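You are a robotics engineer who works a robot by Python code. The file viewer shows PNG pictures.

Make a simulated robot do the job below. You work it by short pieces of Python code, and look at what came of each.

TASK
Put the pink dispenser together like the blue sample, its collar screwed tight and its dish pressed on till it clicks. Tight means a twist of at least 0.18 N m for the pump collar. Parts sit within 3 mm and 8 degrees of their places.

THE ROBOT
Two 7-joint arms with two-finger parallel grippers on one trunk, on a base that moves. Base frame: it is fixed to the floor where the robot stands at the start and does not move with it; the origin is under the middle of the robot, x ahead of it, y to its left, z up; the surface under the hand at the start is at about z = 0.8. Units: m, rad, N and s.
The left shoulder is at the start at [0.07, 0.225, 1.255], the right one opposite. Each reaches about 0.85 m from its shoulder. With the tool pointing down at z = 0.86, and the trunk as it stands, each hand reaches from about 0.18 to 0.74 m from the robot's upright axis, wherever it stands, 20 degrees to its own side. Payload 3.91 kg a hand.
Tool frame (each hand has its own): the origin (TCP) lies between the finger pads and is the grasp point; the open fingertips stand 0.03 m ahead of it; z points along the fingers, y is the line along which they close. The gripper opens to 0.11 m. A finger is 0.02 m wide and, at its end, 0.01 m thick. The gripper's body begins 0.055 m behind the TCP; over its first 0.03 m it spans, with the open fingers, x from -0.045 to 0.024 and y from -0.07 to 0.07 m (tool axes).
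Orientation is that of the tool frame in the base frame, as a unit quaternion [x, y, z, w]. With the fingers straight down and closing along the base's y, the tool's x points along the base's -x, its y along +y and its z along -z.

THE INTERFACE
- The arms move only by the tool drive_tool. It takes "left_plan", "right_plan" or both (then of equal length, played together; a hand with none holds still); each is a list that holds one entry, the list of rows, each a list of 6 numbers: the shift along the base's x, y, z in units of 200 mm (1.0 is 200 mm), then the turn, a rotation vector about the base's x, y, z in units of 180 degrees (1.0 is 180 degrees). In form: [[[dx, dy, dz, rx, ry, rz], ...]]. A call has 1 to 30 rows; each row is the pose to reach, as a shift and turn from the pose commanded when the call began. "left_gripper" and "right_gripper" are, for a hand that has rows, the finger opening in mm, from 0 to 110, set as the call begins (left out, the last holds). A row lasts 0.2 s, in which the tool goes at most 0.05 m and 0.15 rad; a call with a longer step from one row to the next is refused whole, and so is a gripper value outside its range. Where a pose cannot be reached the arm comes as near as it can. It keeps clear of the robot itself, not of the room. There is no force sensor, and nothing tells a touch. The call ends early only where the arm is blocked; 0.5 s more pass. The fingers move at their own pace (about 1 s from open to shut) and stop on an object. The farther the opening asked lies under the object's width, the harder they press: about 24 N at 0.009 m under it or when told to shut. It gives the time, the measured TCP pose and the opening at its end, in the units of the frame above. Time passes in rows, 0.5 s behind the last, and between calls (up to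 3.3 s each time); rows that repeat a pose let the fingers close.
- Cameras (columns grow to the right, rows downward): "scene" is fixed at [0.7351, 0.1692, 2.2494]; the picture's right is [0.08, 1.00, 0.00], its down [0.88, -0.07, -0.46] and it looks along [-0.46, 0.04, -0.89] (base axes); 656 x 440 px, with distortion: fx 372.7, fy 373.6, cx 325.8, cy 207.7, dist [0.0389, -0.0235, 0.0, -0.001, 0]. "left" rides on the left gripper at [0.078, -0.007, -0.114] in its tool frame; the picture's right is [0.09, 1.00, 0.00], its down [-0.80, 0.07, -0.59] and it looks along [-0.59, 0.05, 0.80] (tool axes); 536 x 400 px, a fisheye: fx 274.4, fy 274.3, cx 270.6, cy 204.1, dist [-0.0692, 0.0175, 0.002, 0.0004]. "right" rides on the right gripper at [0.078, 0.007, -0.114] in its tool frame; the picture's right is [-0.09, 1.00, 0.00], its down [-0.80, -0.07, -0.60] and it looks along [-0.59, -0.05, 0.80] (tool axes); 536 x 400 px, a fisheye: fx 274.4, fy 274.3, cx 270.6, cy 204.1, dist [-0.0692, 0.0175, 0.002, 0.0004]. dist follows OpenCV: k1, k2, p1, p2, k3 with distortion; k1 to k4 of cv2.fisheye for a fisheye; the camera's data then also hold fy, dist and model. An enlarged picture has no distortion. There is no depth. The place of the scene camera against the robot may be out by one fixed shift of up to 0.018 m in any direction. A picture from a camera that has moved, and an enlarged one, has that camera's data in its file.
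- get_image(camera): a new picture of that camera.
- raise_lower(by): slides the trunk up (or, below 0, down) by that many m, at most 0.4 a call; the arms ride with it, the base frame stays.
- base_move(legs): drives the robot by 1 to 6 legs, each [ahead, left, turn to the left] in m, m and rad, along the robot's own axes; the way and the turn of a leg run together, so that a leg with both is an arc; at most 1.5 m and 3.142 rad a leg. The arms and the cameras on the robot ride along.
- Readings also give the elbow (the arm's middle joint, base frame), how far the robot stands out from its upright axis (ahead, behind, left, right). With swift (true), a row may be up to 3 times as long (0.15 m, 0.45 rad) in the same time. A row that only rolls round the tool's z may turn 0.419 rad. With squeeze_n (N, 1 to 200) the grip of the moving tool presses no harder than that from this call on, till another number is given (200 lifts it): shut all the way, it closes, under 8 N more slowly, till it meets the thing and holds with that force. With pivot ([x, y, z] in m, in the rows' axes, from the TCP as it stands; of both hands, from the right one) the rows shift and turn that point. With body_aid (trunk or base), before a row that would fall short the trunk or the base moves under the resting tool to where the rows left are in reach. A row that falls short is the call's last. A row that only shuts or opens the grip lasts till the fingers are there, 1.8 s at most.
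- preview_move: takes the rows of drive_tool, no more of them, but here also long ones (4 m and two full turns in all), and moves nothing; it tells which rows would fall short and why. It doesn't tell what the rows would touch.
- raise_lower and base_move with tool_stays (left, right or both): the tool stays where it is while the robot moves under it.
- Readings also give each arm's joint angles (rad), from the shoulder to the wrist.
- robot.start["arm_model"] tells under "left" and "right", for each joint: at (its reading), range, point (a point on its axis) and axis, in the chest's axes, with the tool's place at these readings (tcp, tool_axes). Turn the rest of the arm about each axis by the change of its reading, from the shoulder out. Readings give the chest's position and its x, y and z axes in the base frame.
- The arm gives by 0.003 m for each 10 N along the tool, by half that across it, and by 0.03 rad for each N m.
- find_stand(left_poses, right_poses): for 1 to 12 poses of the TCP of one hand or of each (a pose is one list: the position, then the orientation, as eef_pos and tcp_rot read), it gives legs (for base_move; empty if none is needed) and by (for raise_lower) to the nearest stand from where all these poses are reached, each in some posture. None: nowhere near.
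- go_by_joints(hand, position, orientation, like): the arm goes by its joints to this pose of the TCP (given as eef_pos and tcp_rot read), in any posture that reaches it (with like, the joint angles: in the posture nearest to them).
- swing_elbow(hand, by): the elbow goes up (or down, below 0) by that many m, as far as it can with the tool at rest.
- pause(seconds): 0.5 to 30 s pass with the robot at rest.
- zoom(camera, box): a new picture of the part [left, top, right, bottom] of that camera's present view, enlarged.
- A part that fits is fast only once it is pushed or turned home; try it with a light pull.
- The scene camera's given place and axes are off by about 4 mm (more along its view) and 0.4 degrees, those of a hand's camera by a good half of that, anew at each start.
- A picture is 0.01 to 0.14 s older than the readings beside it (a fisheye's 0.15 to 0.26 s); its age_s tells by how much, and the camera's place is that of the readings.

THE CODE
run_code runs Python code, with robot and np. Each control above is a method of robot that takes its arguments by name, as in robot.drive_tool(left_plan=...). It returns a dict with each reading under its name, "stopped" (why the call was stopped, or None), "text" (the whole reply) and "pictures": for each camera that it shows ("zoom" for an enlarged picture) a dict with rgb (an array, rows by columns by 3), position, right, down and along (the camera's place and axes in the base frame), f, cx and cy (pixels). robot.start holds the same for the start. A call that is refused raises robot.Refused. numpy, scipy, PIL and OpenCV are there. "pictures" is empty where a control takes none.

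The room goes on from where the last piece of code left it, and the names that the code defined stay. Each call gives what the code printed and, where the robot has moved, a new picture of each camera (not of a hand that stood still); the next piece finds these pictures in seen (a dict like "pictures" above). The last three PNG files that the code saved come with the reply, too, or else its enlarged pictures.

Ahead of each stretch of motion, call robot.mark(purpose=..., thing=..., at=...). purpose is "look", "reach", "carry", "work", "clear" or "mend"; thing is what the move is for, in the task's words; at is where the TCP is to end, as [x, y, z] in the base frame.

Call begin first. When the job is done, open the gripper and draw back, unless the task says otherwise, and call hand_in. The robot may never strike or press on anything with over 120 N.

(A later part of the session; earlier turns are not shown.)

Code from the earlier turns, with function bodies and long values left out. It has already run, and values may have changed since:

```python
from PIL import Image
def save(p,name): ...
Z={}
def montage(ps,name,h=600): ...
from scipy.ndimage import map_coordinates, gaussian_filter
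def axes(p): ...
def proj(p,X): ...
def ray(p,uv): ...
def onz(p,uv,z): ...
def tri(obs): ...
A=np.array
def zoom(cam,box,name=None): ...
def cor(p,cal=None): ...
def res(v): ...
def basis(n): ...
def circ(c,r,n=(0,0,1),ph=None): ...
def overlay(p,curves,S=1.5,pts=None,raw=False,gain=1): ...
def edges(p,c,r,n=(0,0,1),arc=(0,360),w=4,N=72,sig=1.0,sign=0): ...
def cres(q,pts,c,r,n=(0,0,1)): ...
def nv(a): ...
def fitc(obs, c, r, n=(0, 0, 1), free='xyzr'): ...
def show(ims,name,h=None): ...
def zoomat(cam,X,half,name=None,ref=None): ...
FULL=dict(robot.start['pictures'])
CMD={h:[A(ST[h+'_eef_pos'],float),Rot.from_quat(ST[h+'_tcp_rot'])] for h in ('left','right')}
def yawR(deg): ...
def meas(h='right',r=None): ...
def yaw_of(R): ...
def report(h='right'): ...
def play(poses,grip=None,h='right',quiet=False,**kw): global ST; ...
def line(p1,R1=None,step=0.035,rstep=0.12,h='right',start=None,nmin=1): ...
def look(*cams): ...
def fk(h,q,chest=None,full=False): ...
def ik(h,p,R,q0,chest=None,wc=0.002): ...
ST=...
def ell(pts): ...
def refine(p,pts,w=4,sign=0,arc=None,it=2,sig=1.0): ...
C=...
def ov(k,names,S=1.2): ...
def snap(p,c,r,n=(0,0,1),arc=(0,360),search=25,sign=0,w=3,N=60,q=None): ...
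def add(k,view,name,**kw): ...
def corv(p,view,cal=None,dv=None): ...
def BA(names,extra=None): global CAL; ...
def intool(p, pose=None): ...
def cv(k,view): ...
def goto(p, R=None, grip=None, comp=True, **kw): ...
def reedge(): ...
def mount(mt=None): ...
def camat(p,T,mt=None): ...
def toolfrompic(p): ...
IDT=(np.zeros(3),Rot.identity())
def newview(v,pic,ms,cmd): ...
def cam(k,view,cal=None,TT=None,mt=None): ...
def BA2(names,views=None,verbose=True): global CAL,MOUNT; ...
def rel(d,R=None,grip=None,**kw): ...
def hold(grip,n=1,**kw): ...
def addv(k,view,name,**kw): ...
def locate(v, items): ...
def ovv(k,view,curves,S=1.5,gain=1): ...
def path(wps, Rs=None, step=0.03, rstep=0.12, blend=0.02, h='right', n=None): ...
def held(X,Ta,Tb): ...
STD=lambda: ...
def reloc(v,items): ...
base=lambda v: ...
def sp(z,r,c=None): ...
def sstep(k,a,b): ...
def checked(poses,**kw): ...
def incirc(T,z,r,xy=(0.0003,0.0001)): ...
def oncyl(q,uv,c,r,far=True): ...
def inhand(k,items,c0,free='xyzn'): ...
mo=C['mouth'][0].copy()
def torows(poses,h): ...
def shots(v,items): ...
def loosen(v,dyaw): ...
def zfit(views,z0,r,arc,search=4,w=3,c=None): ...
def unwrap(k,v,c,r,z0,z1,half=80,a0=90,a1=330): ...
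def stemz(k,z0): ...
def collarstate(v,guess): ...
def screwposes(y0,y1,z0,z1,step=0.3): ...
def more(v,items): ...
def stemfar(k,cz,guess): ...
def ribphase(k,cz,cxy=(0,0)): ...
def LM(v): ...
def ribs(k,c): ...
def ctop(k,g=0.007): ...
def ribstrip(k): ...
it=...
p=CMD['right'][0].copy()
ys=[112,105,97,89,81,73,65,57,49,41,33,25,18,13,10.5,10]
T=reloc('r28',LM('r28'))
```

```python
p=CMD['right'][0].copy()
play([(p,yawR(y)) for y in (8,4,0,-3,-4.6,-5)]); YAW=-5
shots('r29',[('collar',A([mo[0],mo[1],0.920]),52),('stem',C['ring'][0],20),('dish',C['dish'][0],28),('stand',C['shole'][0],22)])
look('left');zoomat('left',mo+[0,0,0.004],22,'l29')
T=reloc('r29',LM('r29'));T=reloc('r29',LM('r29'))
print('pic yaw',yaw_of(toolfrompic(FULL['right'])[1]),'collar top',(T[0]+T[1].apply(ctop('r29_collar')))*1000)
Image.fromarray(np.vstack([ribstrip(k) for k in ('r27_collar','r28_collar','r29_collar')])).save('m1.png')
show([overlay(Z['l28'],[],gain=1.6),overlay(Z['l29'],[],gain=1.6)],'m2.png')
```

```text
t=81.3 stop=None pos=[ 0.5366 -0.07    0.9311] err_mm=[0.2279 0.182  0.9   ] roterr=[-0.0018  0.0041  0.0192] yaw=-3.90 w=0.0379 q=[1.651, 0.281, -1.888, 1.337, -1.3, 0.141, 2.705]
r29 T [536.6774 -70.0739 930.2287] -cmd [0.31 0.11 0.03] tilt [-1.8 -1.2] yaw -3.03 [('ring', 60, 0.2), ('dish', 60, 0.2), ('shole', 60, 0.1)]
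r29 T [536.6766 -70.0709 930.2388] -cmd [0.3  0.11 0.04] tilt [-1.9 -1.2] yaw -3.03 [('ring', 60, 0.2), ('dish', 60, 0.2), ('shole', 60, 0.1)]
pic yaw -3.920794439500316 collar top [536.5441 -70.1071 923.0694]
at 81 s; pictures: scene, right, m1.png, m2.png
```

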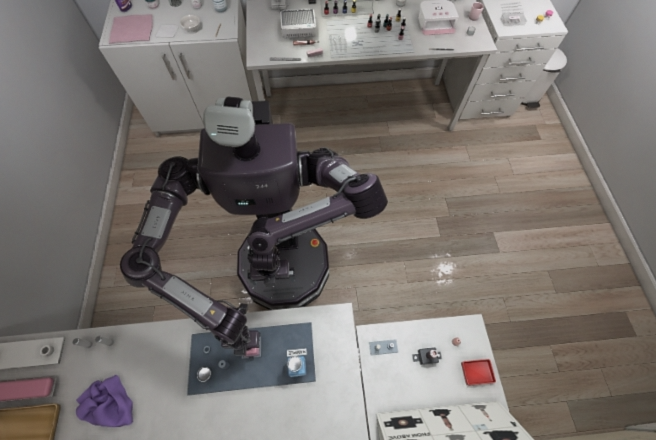

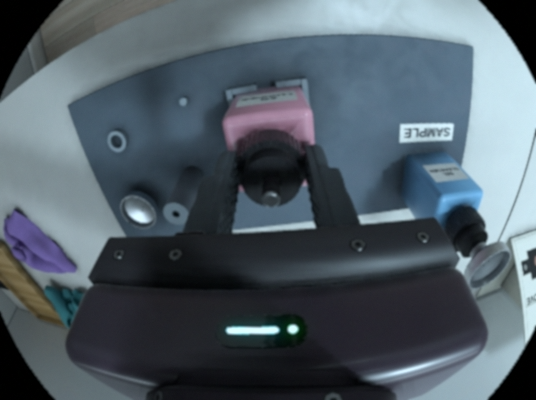

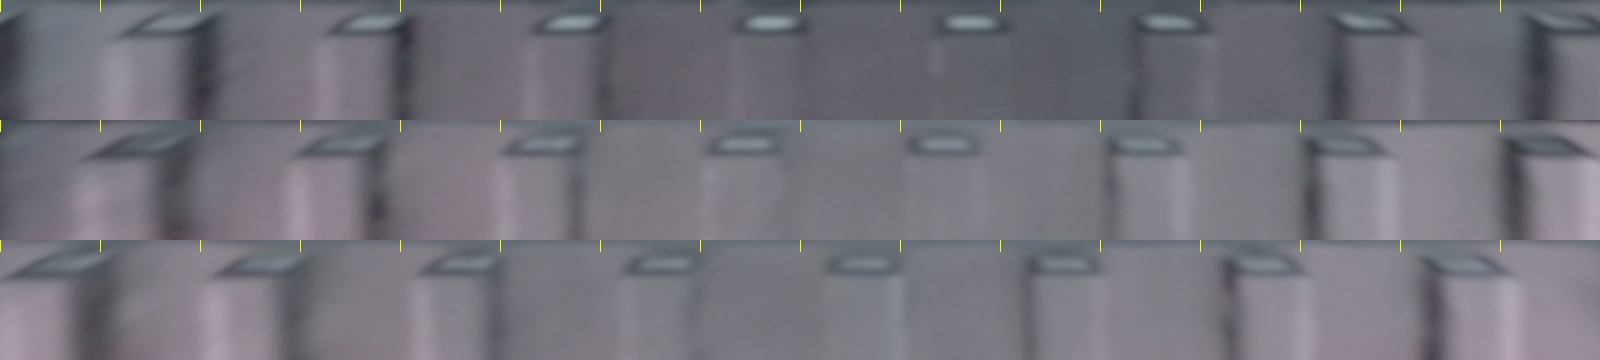

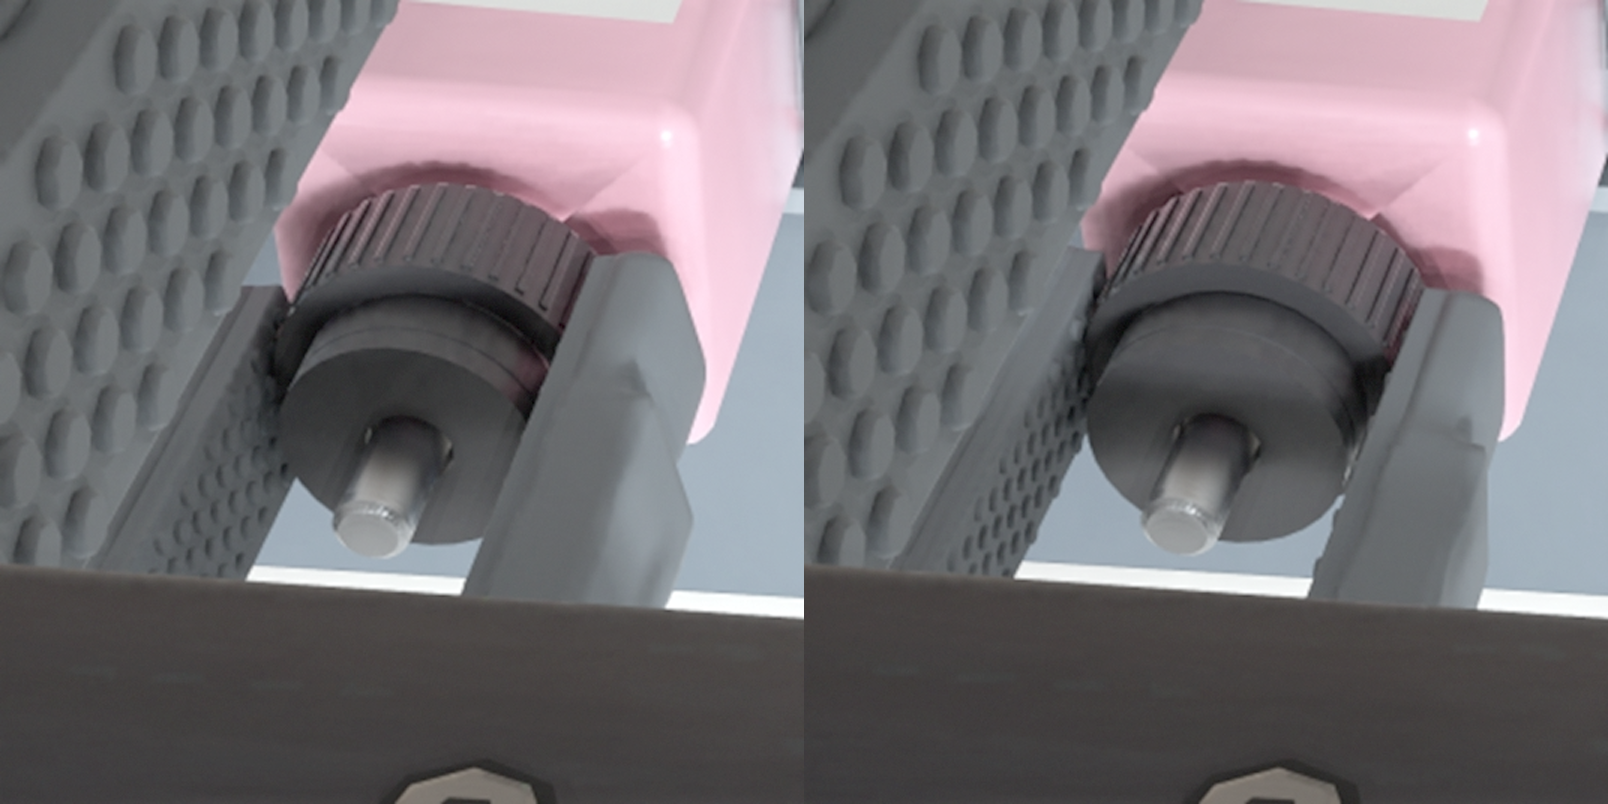

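```python
p0=CMD['right'][0].copy(); dc=C['dish'][0]
robot.mark(purpose='clear',thing='pump collar',at=list(map(float,p0+[0,0,0.05])))
hold(58,squeeze_n=200)
shots('r30',[('collar',A([mo[0],mo[1],0.924]),52),('stem',C['ring'][0],20),('dish',C['dish'][0],28),('stand',C['shole'][0],22)])
T=reloc('r30',LM('r30'));T=reloc('r30',LM('r30'))
print('collar top',(T[0]+T[1].apply(ctop('r30_collar')))*1000)
g=A([dc[0]-0.0003,dc[1],0.8468])
robot.mark(purpose='reach',thing='dish',at=list(map(float,g)))
poses=path([p0+[0,0,0.075],[g[0],g[1],0.96],g],blend=0.035,step=0.032)
poses=poses[:-1]+[(g+[0,0,0.002],poses[-1][1]),poses[-1]]
print(len(poses))
checked(poses)
shots('r31',[('dish',C['dish'][0]-[0,0,0.004],60),('stem',C['ring'][0],22)])
look('left','scene');zoomat('left',mo+[0,0,0.012],22,'l31');zoomat('scene',mo+[0,0,0.02],14,'s31')
def dishtop(k,g=0.0168):
    q=camat(Z[k],IDT);c0=A([0,0,g]); e=snap(Z[k],c0,C['dish'][1],q=q,search=25,w=4,sign=-1); f=fitc([(q,e)],c0,C['dish'][1],free='xyzn'); print('dish in tool',f[0]*1000,f[2],f[3],len(e)); return f
f=dishtop('r31_dish')
show([overlay(camat(Z['r31_dish'],IDT),[circ(*f[:3])]),Z['r30_collar']],'m1.png');show([Z['l31'],Z['s31']],'m2.png',700)
```

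```text
t=82.3 stop=None pos=[ 0.5376 -0.0694  0.9293] err_mm=[ 1.2279  0.782  -0.9   ] roterr=[-0.0018  0.0041 -0.0028] yaw=-5.16 w=0.058 q=[1.648, 0.279, -1.887, 1.333, -1.302, 0.14, 2.721]
r30 T [536.5045 -70.8977 929.0406] -cmd [ 0.13 -0.72 -1.16] tilt [0.7 2.5] yaw -4.8 [('ring', 60, 0.3), ('dish', 60, 0.4), ('shole', 6, 24.9)]
r30 T [537.526  -69.9572 929.241 ] -cmd [ 1.15  0.22 -0.96] tilt [-4.4 -0.7] yaw -5.04 [('ring', 60, 0.1), ('dish', 60, 0.1)]
collar top [536.7695 -70.174  923.0465]
15
t=85.8 stop=None pos=[ 0.6094 -0.2315  0.8476] err_mm=[ 0.296 -1.086  0.8  ] roterr=[ 0.      0.     -0.0008] yaw=-5.04 w=0.058 q=[1.534, 0.384, -2.086, 0.939, -1.108, 0.272, 2.288]
dish in tool [ 1.0375 -2.5065 15.5761] [-0.1272 -0.1931  0.9729] 0.17862844472690864 5
at 86 s; pictures: scene, right, m1.png, m2.png
```

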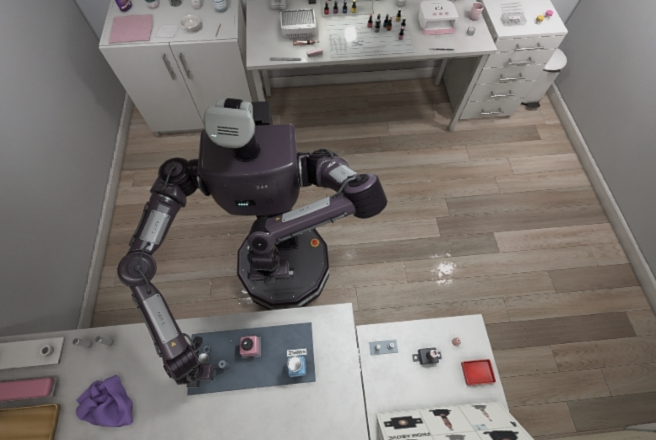

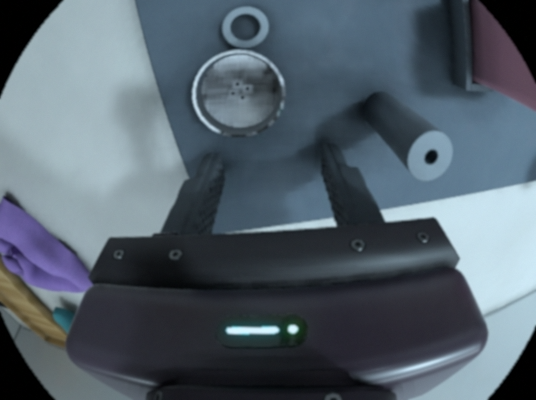

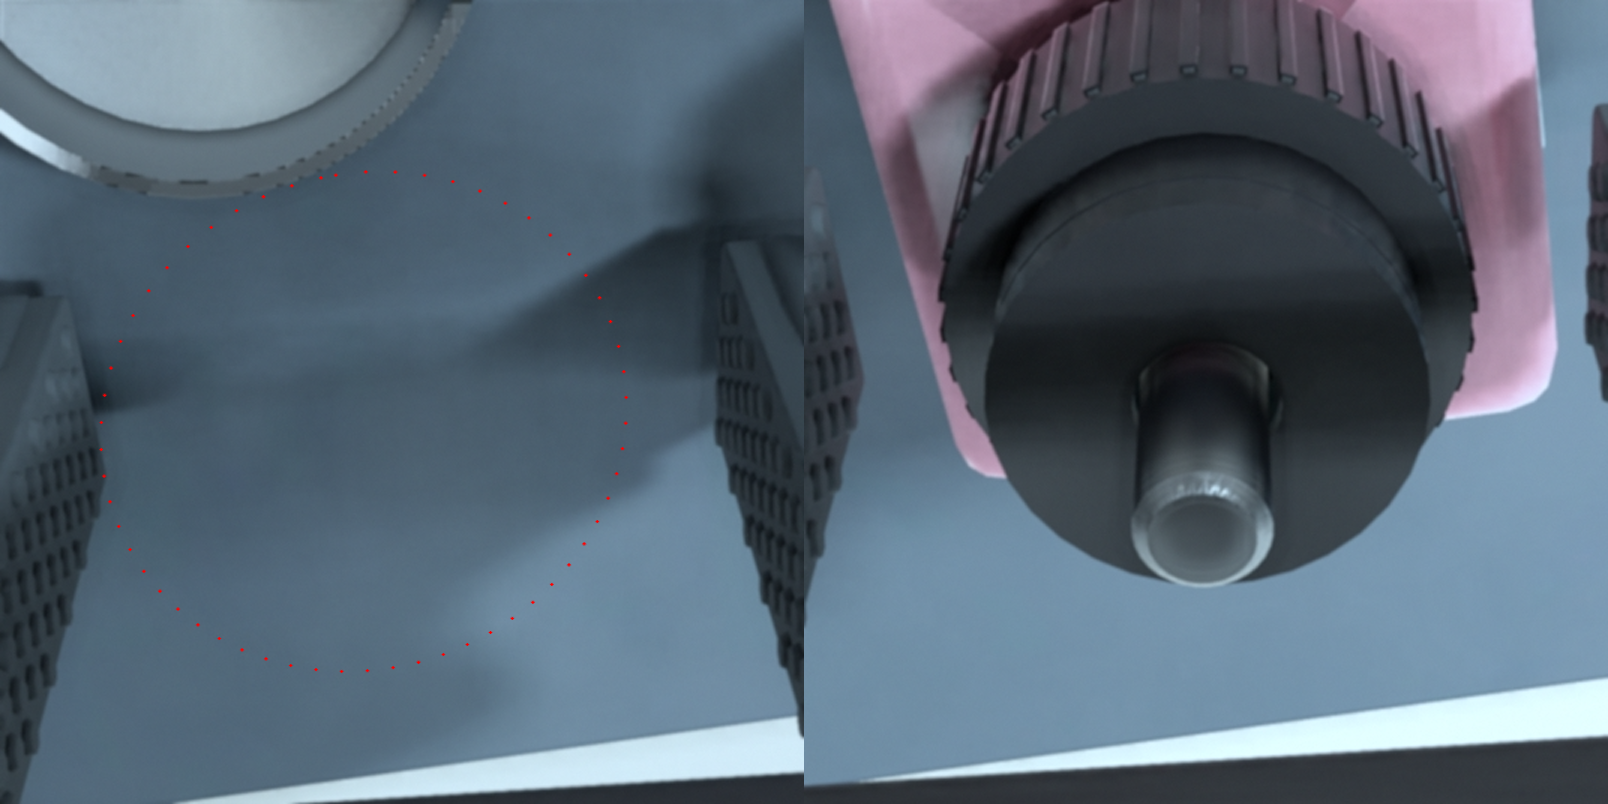

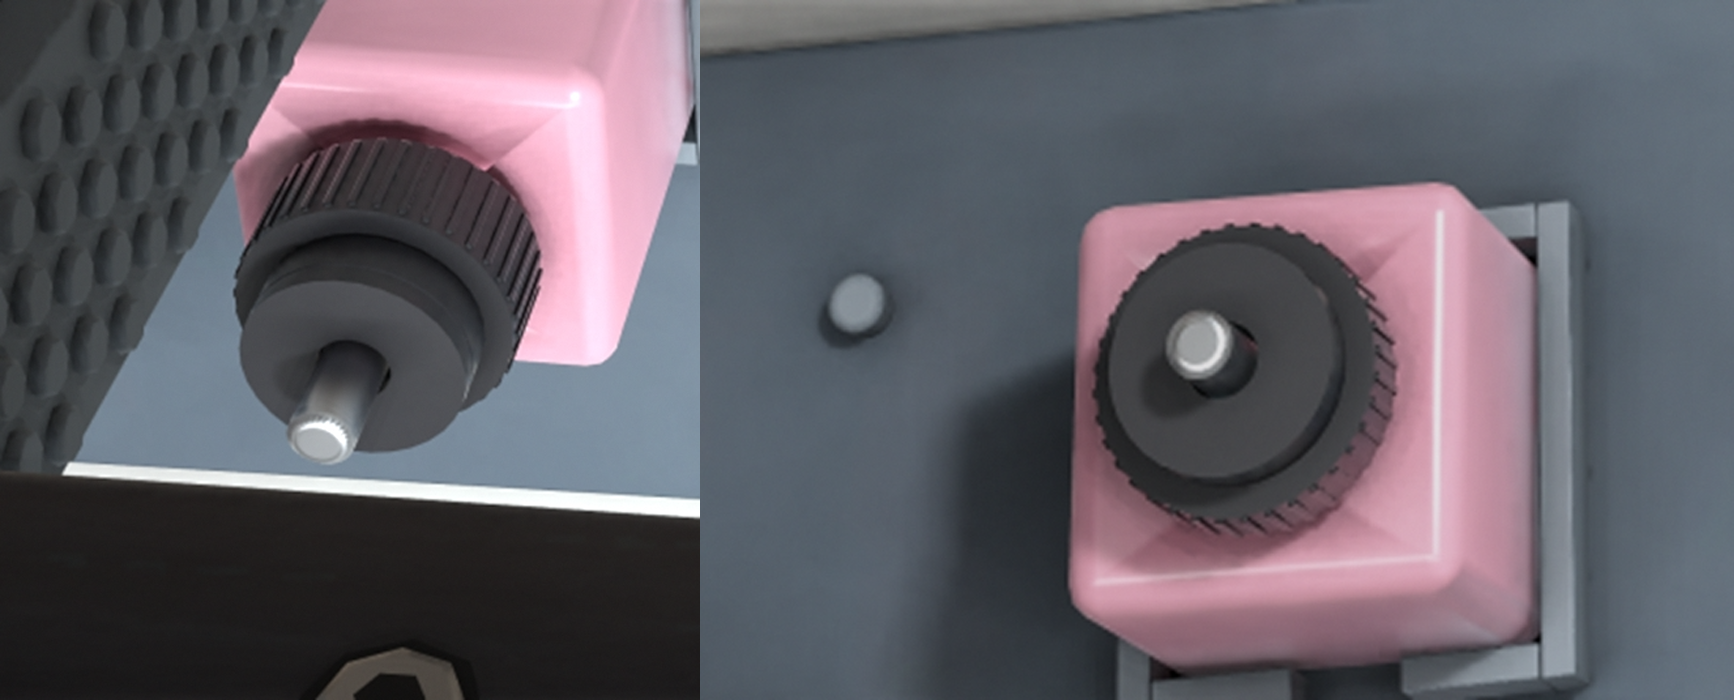

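```python
print(ST['text'])
shots('r32',[('dish',A([0.565,-0.245,0.825]),62),('stem',C['ring'][0],26),('stand',C['shole'][0],30)])
look('left','scene');zoomat('scene',[0.565,-0.24,0.82],22,'s32');zoomat('left',[0.56,-0.24,0.82],26,'l32')
show([Z['r32_dish'],Z['r32_full']],'m1.png',700);show([Z['s32'],Z['l32']],'m2.png',700)
for p,R in poses: print(p,end=' ')
```

```text
t: 85.8
left_eef_pos: [0.3746, 0.0416, 1.0912]
left_tcp_rot: [-0.001, 1.0, 0.001, -0.001]
left_width: 0.11
left_joint angles: [2.323, 0.363, -1.96, 2.091, -1.131, 0.553, -2.998]
left_elbow: [0.2835, 0.3162, 1.4387]
right_eef_pos: [0.6094, -0.2315, 0.8476]
right_tcp_rot: [0.044, 0.999, 0.0, 0.0]
right_width: 0.058
right_joint angles: [1.534, 0.384, -2.086, 0.939, -1.108, 0.272, 2.288]
right_elbow: [0.352, -0.3191, 1.23]
right joints allow a turn about the tool's z of: [0.873, -5.585]
trunk travel left (down, up): [-0.745, 0.195]
robot x, y, heading: [0.0013, -0.0035, -0.003]
stands out: [0.661, 0.265, 0.382, 0.401]
chest position: [0.005, -0.0013, 1.2493]
chest axes: [[1.0, 0.0, -0.0046], [0.0, 1.0, 0.0006], [0.0046, -0.0006, 1.0]]
[ 0.5364 -0.0702  0.9459] [ 0.5364 -0.0702  0.9657] [ 0.5379 -0.0735  0.9883] [ 0.547  -0.0937  0.9979] [ 0.5582 -0.1184  0.9916] [ 0.5699 -0.1441  0.9843] [ 0.5819 -0.1705  0.9769] [ 0.5939 -0.1969  0.9695] [ 0.6045 -0.2203  0.9564] [ 0.609  -0.2301  0.9313] [ 0.6091 -0.2304  0.9055] [ 0.6091 -0.2304  0.8823] [ 0.6091 -0.2304  0.8625] [ 0.6091 -0.2304  0.8488] [ 0.6091 -0.2304  0.8468]
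at 86 s; pictures: m1.png, m2.png
```

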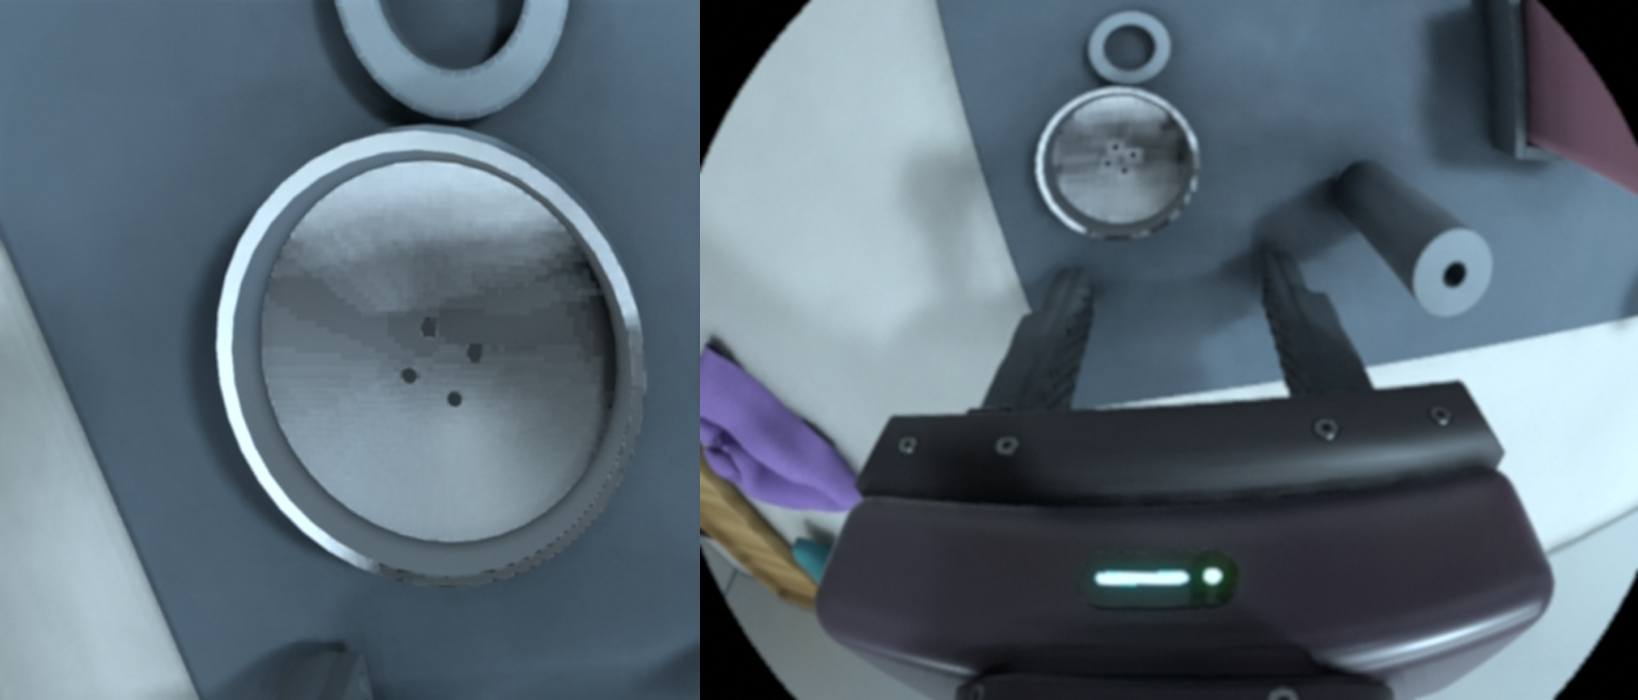

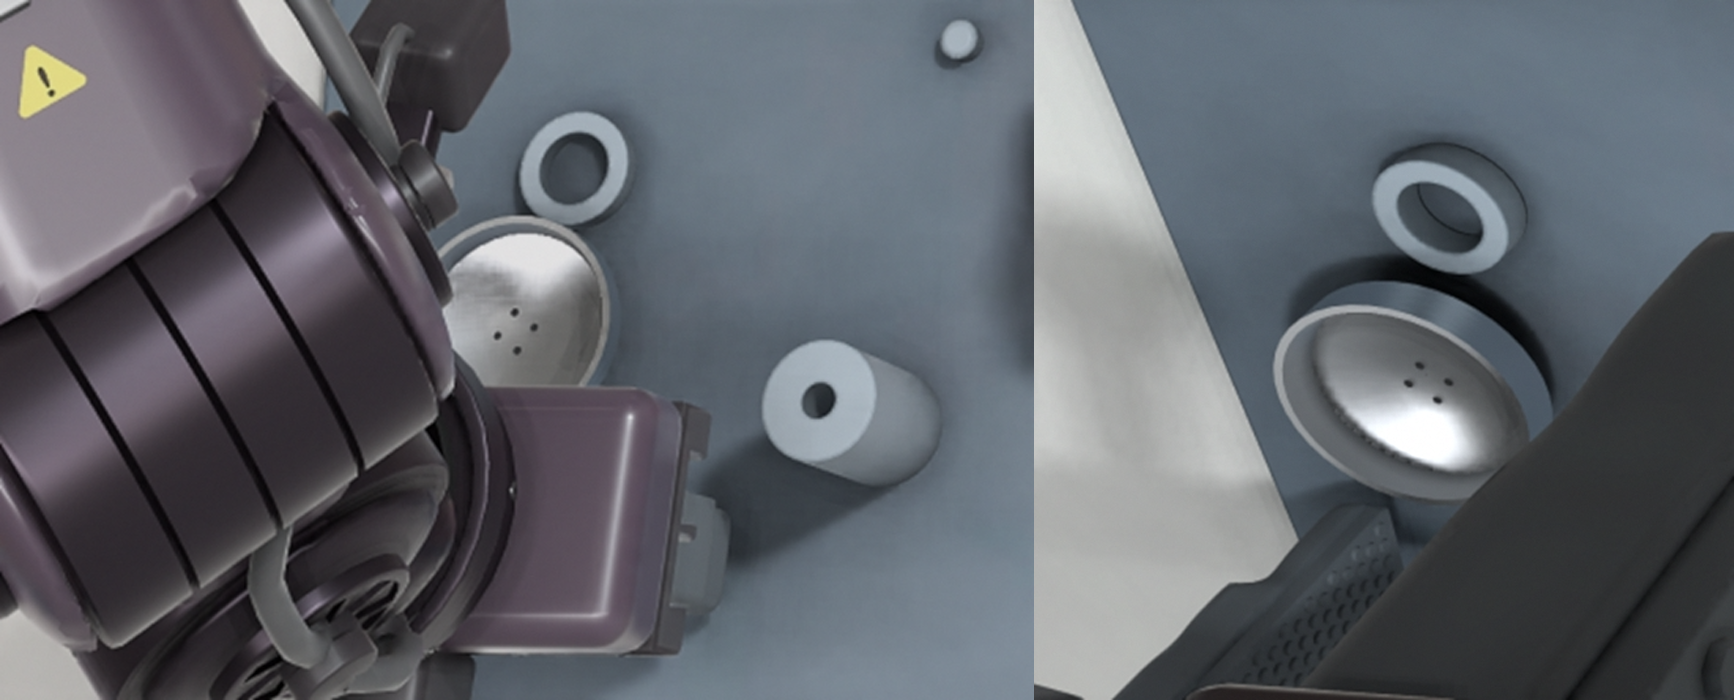

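```python
T=reloc('r32',[('r32_stem','ring',dict(sign=-1,search=30,w=4)),('r32_stand','shole',dict(sign=1,search=30,w=4))])
q=cam('r32_dish','r32'); k7=700/536
pts=A([(216,340),(420,124),(644,360),(450,586),(275,185),(585,195),(595,515),(285,515)])/k7
f0=fitc([(q,pts)],[0.566,-0.245,0.8302],C['dish'][1],free='xy');print(f0)
e=snap(Z['r32_dish'],f0[0],C['dish'][1],q=q,search=4,w=4)
ql=cam('l32','l0'); er=snap(Z['l32'],*C['ring'],q=ql,search=25,w=3,sign=-1); fr=fitc([(ql,er)],*C['ring'],free='xy'); print('left offset',(fr[0]-C['ring'][0])*1000)
ql['position']=ql['position']-(fr[0]-C['ring'][0])
el=snap(Z['l32'],f0[0],C['dish'][1],q=ql,search=10,w=3,sign=-1,arc=(120,380))
qs=cam('s32','s'); es=snap(Z['s32'],f0[0],C['dish'][1],q=qs,search=6,w=2,sign=-1,arc=(80,220))
f=fitc([(q,e),(ql,el),(qs,es)],f0[0],C['dish'][1],free='xyzn');print(f)
show([overlay(q,[circ(*f[:3])]),overlay(ql,[circ(*f[:3])]),overlay(qs,[circ(*f[:3])])],'m1.png',560)
dnew=f[0]
```

```text
r32 T [ 609.5466 -231.0646  846.7001] -cmd [ 0.44 -0.65 -0.1 ] tilt [-0.7  0.6] yaw -5.04 [('ring', 60, 0.3), ('shole', 60, 0.3)]
(array([ 0.5617, -0.2391,  0.8302]), np.float64(0.023006207185012898), array([0., 0., 1.]), np.float64(1.1525938820195634))
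left offset [1.0118 0.4586 0.    ]
(array([ 0.5622, -0.2392,  0.8301]), np.float64(0.023006207185012898), array([0.0025, 0.0064, 1.    ]), np.float64(0.19986257900362558))
at 86 s; pictures: m1.png
```

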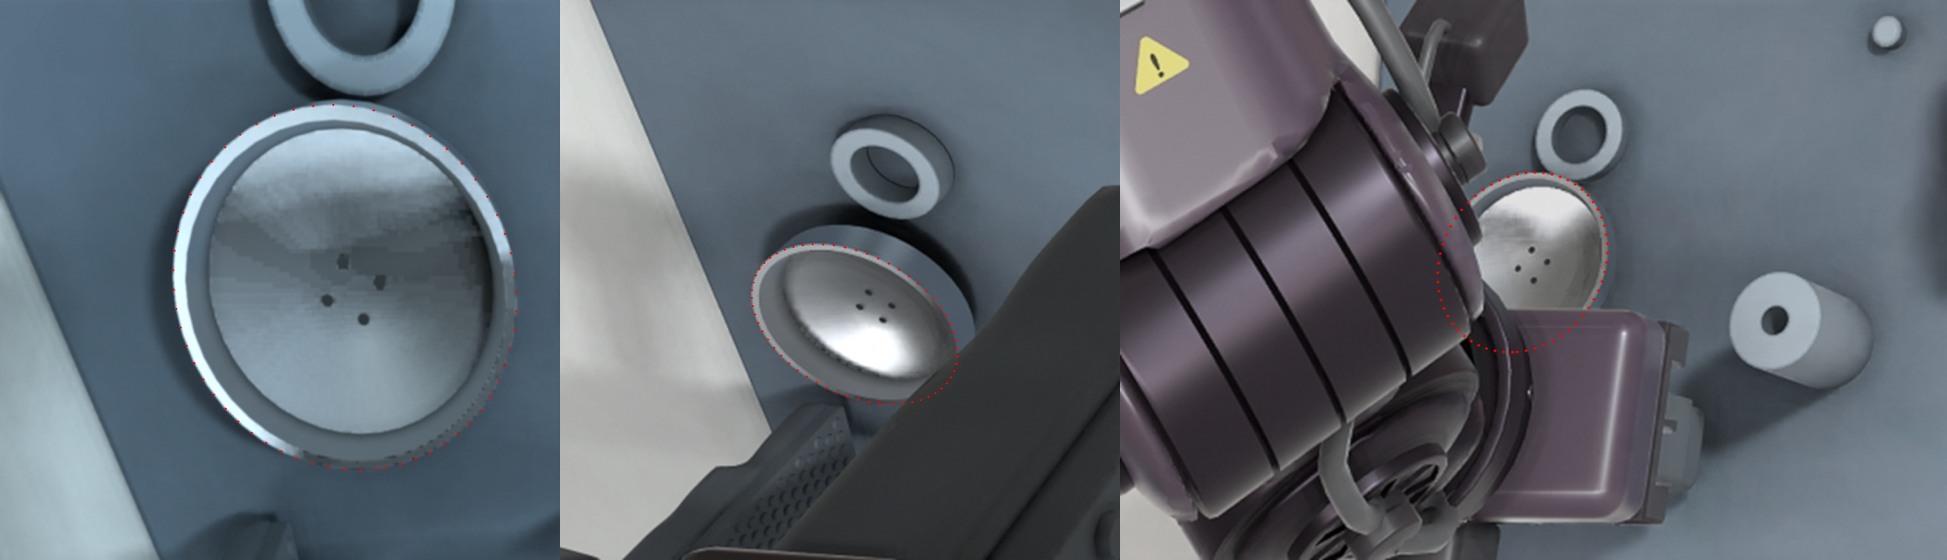

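```python
p0=CMD['right'][0].copy(); g=A([dnew[0]-0.0002,dnew[1]+0.0002,0.847]); xt=yawR(-5).apply([1,0,0])
robot.mark(purpose='mend',thing='dish',at=list(map(float,g)))
poses=path([g-xt*0.036,g],blend=0.008,step=0.011)
poses=poses[:-1]+[(g-xt*0.001,poses[-1][1]),poses[-1]]
checked(poses,grip=68)
shots('r33',[('dish',dnew-[0,0,0.004],60),('stem',C['ring'][0],26),('stand',C['shole'][0],34)])
f=dishtop('r33_dish')
show([overlay(camat(Z['r33_dish'],IDT),[circ(*f[:3])])],'m1.png')
```

```text
t=88.1 stop=None pos=[ 0.5614 -0.2384  0.8464] err_mm=[-0.5504  0.6086 -0.6   ] roterr=[ 0.0001  0.002  -0.0008] yaw=-5.04 w=0.0678 q=[1.569, 0.557, -2.068, 1.246, -1.091, 0.152, 2.386]
dish in tool [-0.511  -0.2076 16.6112] [ 0.0015 -0.0025  1.    ] 0.15361488249380034 58
at 88 s; pictures: scene, right, m1.png
```

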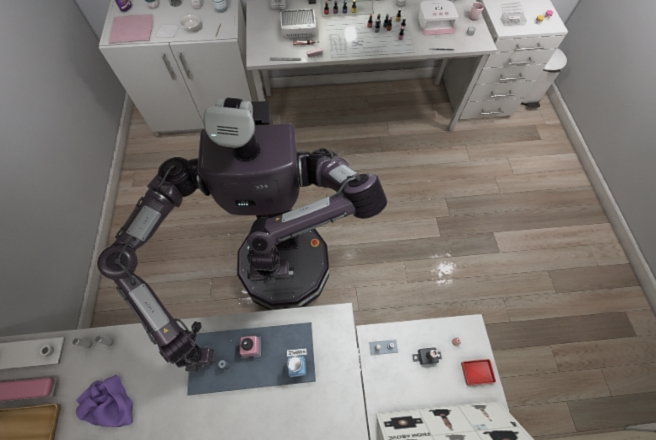

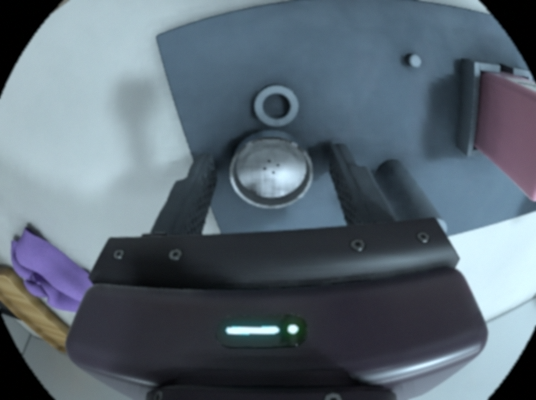

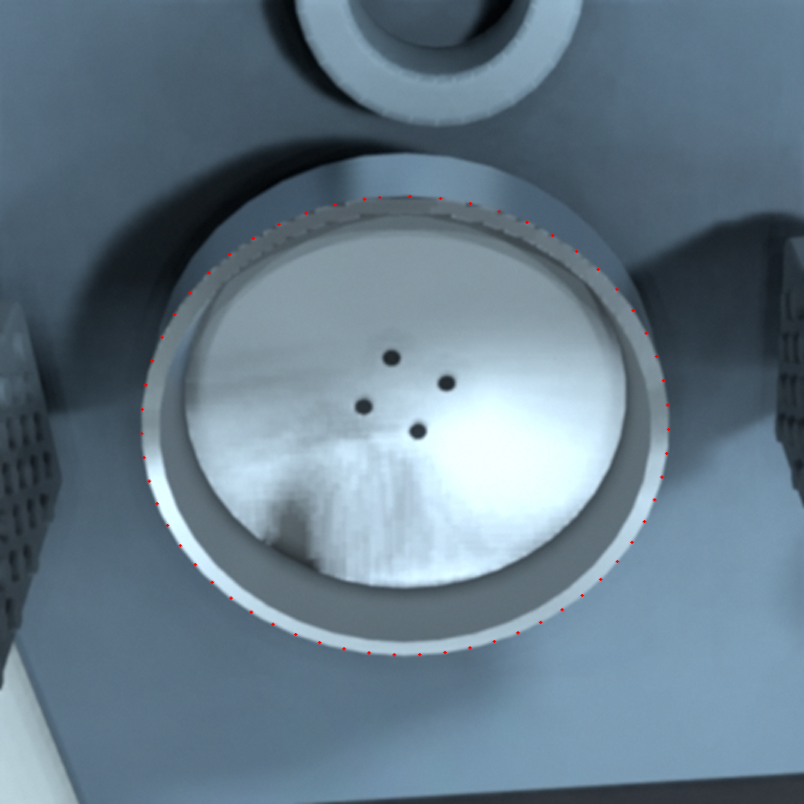

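```python
hold(0)
shots('r34',[('dish',dnew-[0,0,0.004],60)])
f=dishtop('r34_dish')
p0=CMD['right'][0].copy()
qs=cam('s31','s'); c0=A([0.5367,-0.0702,0.9379]); e=snap(Z['s31'],c0,0.0045,q=qs,search=8,w=3,sign=-1); fs=fitc([(qs,e)],c0,0.0045,free='xyr'); print('stem (scene)',fs)
e=snap(Z['s31'],A([0.5367,-0.0702,0.923]),C['ctop'][1],q=qs,search=6,w=3); print('collar (scene)',fitc([(qs,e)],A([0.5367,-0.0702,0.923]),C['ctop'][1],free='xy'))
stem=A([0.5368,-0.0704,0.9391])
hov=stem+[0,0,0.007]-yawR(-5).apply([f[0][0],f[0][1],f[0][2]+0.0231])
robot.mark(purpose='carry',thing='dish',at=[float(stem[0]),float(stem[1]),0.970])
poses=path([p0+[0,0,0.085],[0.546,-0.14,1.003],[hov[0],hov[1],1.003],hov],blend=0.035,step=0.025)
poses=poses[:-1]+[(hov+[0,0,0.0015],poses[-1][1]),poses[-1]]
print(len(poses))
checked(poses)
shots('r35',[('dish',hov-[0,0,0.03],66),('stem',C['ring'][0],20),('stand',C['shole'][0],22),('sample',C['sdish'][0]-[0,0,0.01],36),('collar',A([stem[0],stem[1],0.915]),34)])
f=dishtop('r35_dish')
look('left');zoomat('left',mo+[0,0,0.02],24,'l35')
show([overlay(camat(Z['r35_dish'],IDT),[circ(*f[:3])]),Z['l35']],'m1.png')
```

```text
t=89.6 stop=None pos=[ 0.5617 -0.2385  0.8462] err_mm=[-0.2504  0.5086 -0.8   ] roterr=[ 0.0038 -0.0042 -0.0008] yaw=-5.04 w=0.0438 q=[1.569, 0.56, -2.066, 1.25, -1.087, 0.147, 2.386]
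dish in tool [ 0.323   0.0486 16.4994] [-0.0062 -0.0084  0.9999] 0.10013267062811781 53
stem (scene) (array([ 0.5366, -0.0705,  0.9379]), np.float64(0.004419985410851074), array([0., 0., 1.]), np.float64(0.21924268357432966))
collar (scene) (array([ 0.5365, -0.0701,  0.923 ]), np.float64(0.01547551168029254), array([0., 0., 1.]), np.float64(0.15188541221672772))
16
t=93.7 stop=None pos=[ 0.5377 -0.0708  0.9863] err_mm=[ 0.5824 -0.3235  0.6006] roterr=[-0.0017  0.0061  0.0012] yaw=-4.93 w=0.0438 q=[1.847, 0.267, -1.995, 1.407, -1.271, 0.318, 2.789]
dish in tool [ 2.2673 -3.2949 20.3524] [ 0.0178 -0.0399  0.999 ] 1.1499482845498221 22
at 94 s; pictures: scene, right, m1.png
```

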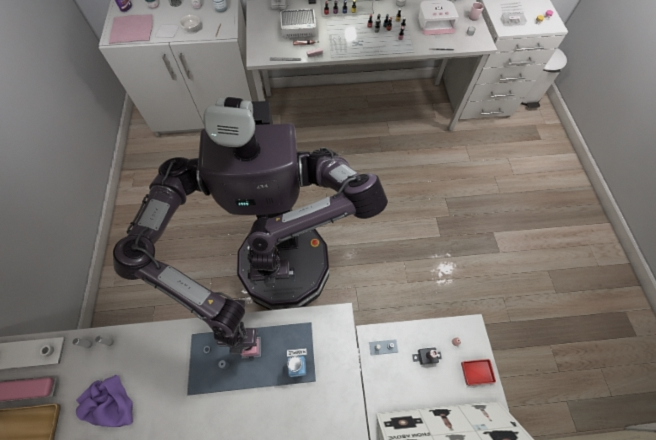

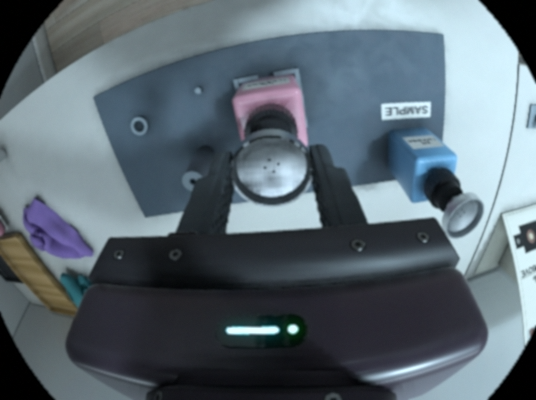

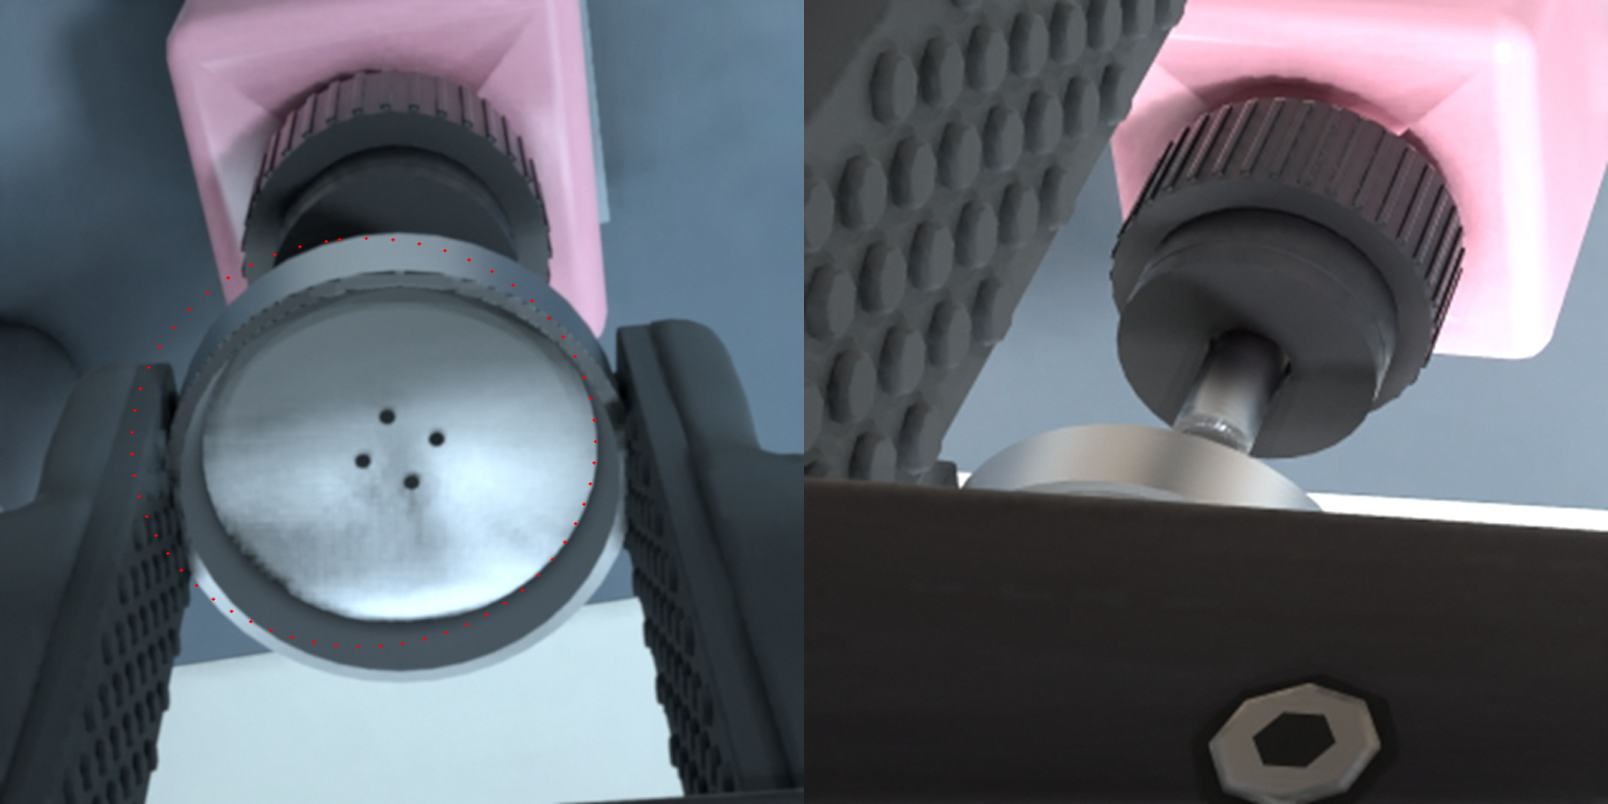

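```python
def holes(k,zt=0.0255):
    q=camat(Z[k],IDT); g=gaussian_filter(Z[k]['rgb'].astype(float).mean(2),2.5); d=gaussian_filter(g,8)-g
    c=proj(q,[0.0003,0,zt])[0]; yy,xx=np.mgrid[:g.shape[0],:g.shape[1]]; d[np.hypot(xx-c[0],yy-c[1])>0.008*q['f']/0.16]=0; out=[]
    for i in range(4):
        y,x=np.unravel_index(np.argmax(d),d.shape); m=np.hypot(xx-x,yy-y)<5; w=np.maximum(d-0.5*d[y,x],0)*m
        out.append(onz(q,((w*xx).sum()/w.sum(),(w*yy).sum()/w.sum()),zt)); d[np.hypot(xx-x,yy-y)<14]=0
    return np.mean(out,0)*1000
print(holes('r34_dish'),holes('r35_dish'))
f=fitc([(camat(Z['r35_dish'],IDT),snap(Z['r35_dish'],A([0.0003,0,0.0165]),C['dish'][1],q=camat(Z['r35_dish'],IDT),search=2,w=3))],A([0.0003,0,0.0165]),C['dish'][1],free='xyzn');print(f)
it=[('r35_stem','ring',dict(sign=-1,search=25,w=4)),('r35_stand','shole',dict(sign=1,search=20,w=3,arc=(200,340))),('r35_sample','sdish',dict(search=10,w=3))]
T=reloc('r35',[it[0],it[2]]);T=reloc('r35',[(a,b,{**c,'search':3}) for a,b,c in (it[0],it[2])])
cc2=A([0.5367,-0.0702,0.923])
cs=[circ(cc2,0.01548),circ(cc2-[0,0,0.011],0.0155),circ(cc2-[0,0,0.011],0.0194),circ(cc2-[0,0,0.0284],0.0196)]
show([ovv('r35_collar','r35',cs,gain=1.6),ovv('r35_sample','r35',['sdish']),ovv('r35_stem','r35',['ring'])],'m1.png',650)
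hub=T[0]+T[1].apply([0.0002,0,0.0396]); print('hub-stem',(hub-stem)*1000)
```

```text
[ 0.4305  0.0018 25.5   ] [ 0.4422  0.0115 25.5   ]
(array([0.0004, 0.0001, 0.0162]), np.float64(0.023006207185012898), array([ 0.0005, -0.0074,  1.    ]), np.float64(0.14674605471091182))
r35 T [537.5858 -69.6296 985.8578] -cmd [0.47 0.85 0.16] tilt [-4.1 -2. ] yaw -4.97 [('ring', 60, 0.1), ('sdish', 54, 0.1)]
r35 T [537.5916 -69.6913 985.8524] -cmd [0.47 0.79 0.15] tilt [-4.1 -1.8] yaw -4.97 [('ring', 60, 0.1), ('sdish', 52, 0.1)]
hub-stem [0.4281 0.6562 7.1536]
at 94 s; pictures: m1.png
```

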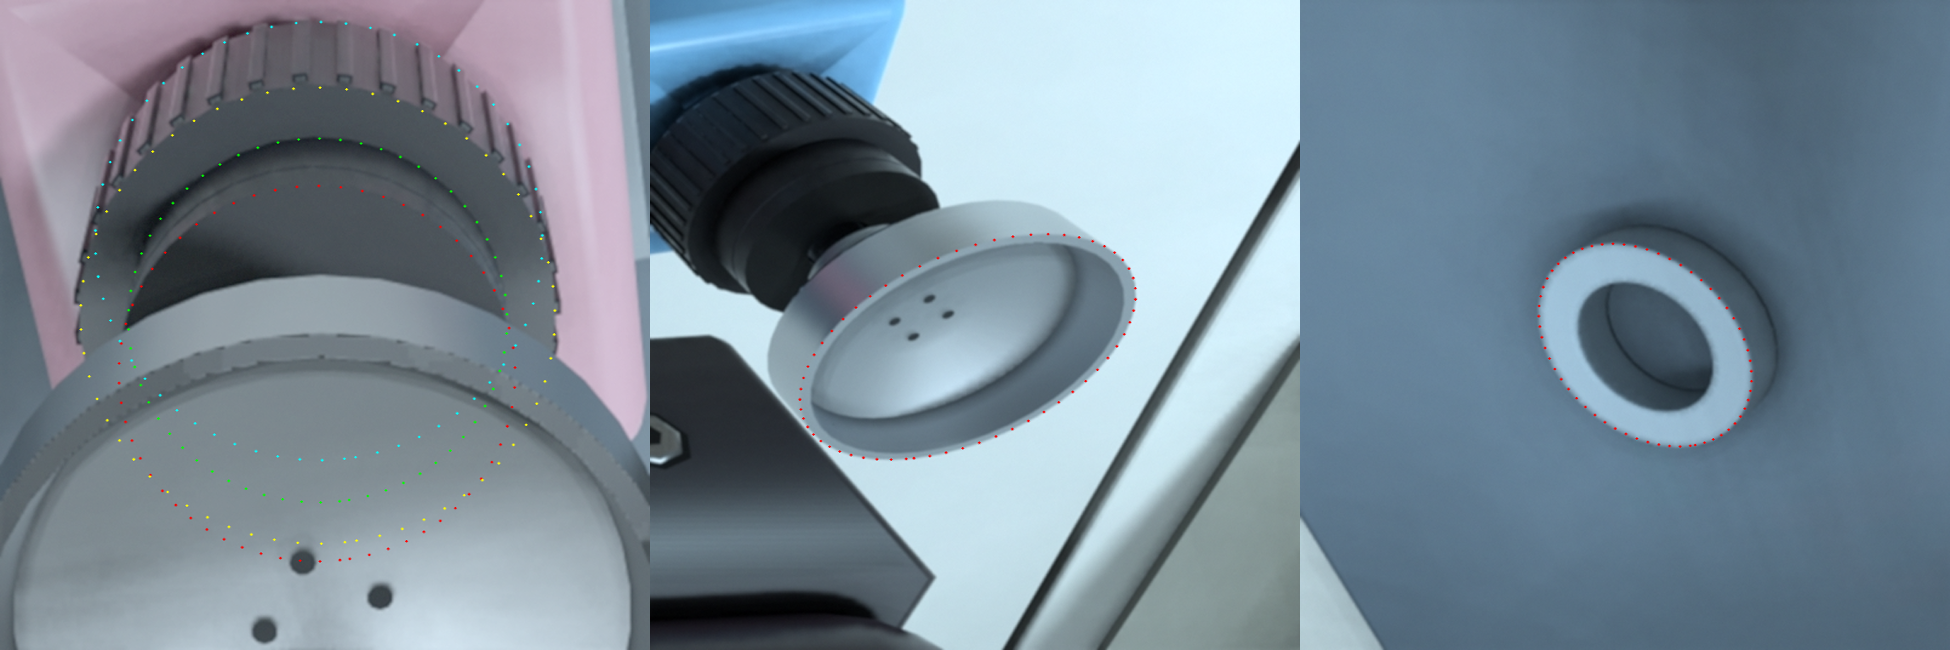

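```python
p0,R0=CMD['right']; p1=p0+[-0.0003,-0.0004,0]
def dishstate(v):
    shots(v,[('dish',CMD['right'][0]-[0,0,0.025],62),('stem',C['ring'][0],20),('sample',C['sdish'][0]-[0,0,0.01],38)])
    it=[(v+'_stem','ring',dict(sign=-1,search=25,w=4)),(v+'_sample','sdish',dict(search=10,w=3))]
    T=reloc(v,it[:1]);T=reloc(v,it);T=reloc(v,[(a,b,{**c,'search':3}) for a,b,c in it])
    q=camat(Z[v+'_dish'],IDT); c0=A([0.0003,0,0.0163]); f=fitc([(q,snap(Z[v+'_dish'],c0,C['dish'][1],q=q,search=6,w=3))],c0,C['dish'][1],free='xyzn')
    print('in tool',f[0]*1000,f[2],round(f[3],2),'holes',holes(v+'_dish'),'dish top',(T[0]+T[1].apply(f[0]))*1000)
    look('left');zoomat('left',mo+[0,0,0.012],26,'l'+v)
    show([overlay(q,[circ(*f[:3])]),overlay(Z['l'+v],[])],'m1.png')
robot.mark(purpose='work',thing='dish',at=[float(stem[0]),float(stem[1]),0.9696])
play([(A([p1[0],p1[1],z]),R0) for z in (0.9835,0.9805,0.9785,0.9765,0.974,0.9715,0.9698,0.9693)])
dishstate('r36')
```

```text
t=95.4 stop=None pos=[ 0.5378 -0.071   0.9708] err_mm=[ 0.9824 -0.1235  1.5   ] roterr=[-0.0017  0.0061  0.0012] yaw=-4.93 w=0.0438 q=[1.817, 0.267, -2.002, 1.401, -1.251, 0.295, 2.789]
r36 T [537.1651 -70.69   970.2453] -cmd [0.35 0.19 0.95] tilt [-5.8 -1.8] yaw -4.95 [('ring', 60, 0.1)]
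r36 T [537.2627 -70.784  970.2664] -cmd [0.45 0.09 0.97] tilt [-5.6 -1.4] yaw -4.98 [('ring', 60, 0.1), ('sdish', 51, 0.2)]
r36 T [537.287  -70.7881 970.2402] -cmd [0.47 0.09 0.94] tilt [-5.7 -1.5] yaw -4.99 [('ring', 60, 0.1), ('sdish', 51, 0.2)]
in tool [ 0.4815  0.0356 16.1624] [ 0.0027 -0.007   1.    ] 0.19 holes [ 0.4404 -0.002  25.5   ] dish top [536.7182 -70.7349 954.0807]
at 95 s; pictures: scene, right, m1.png
```

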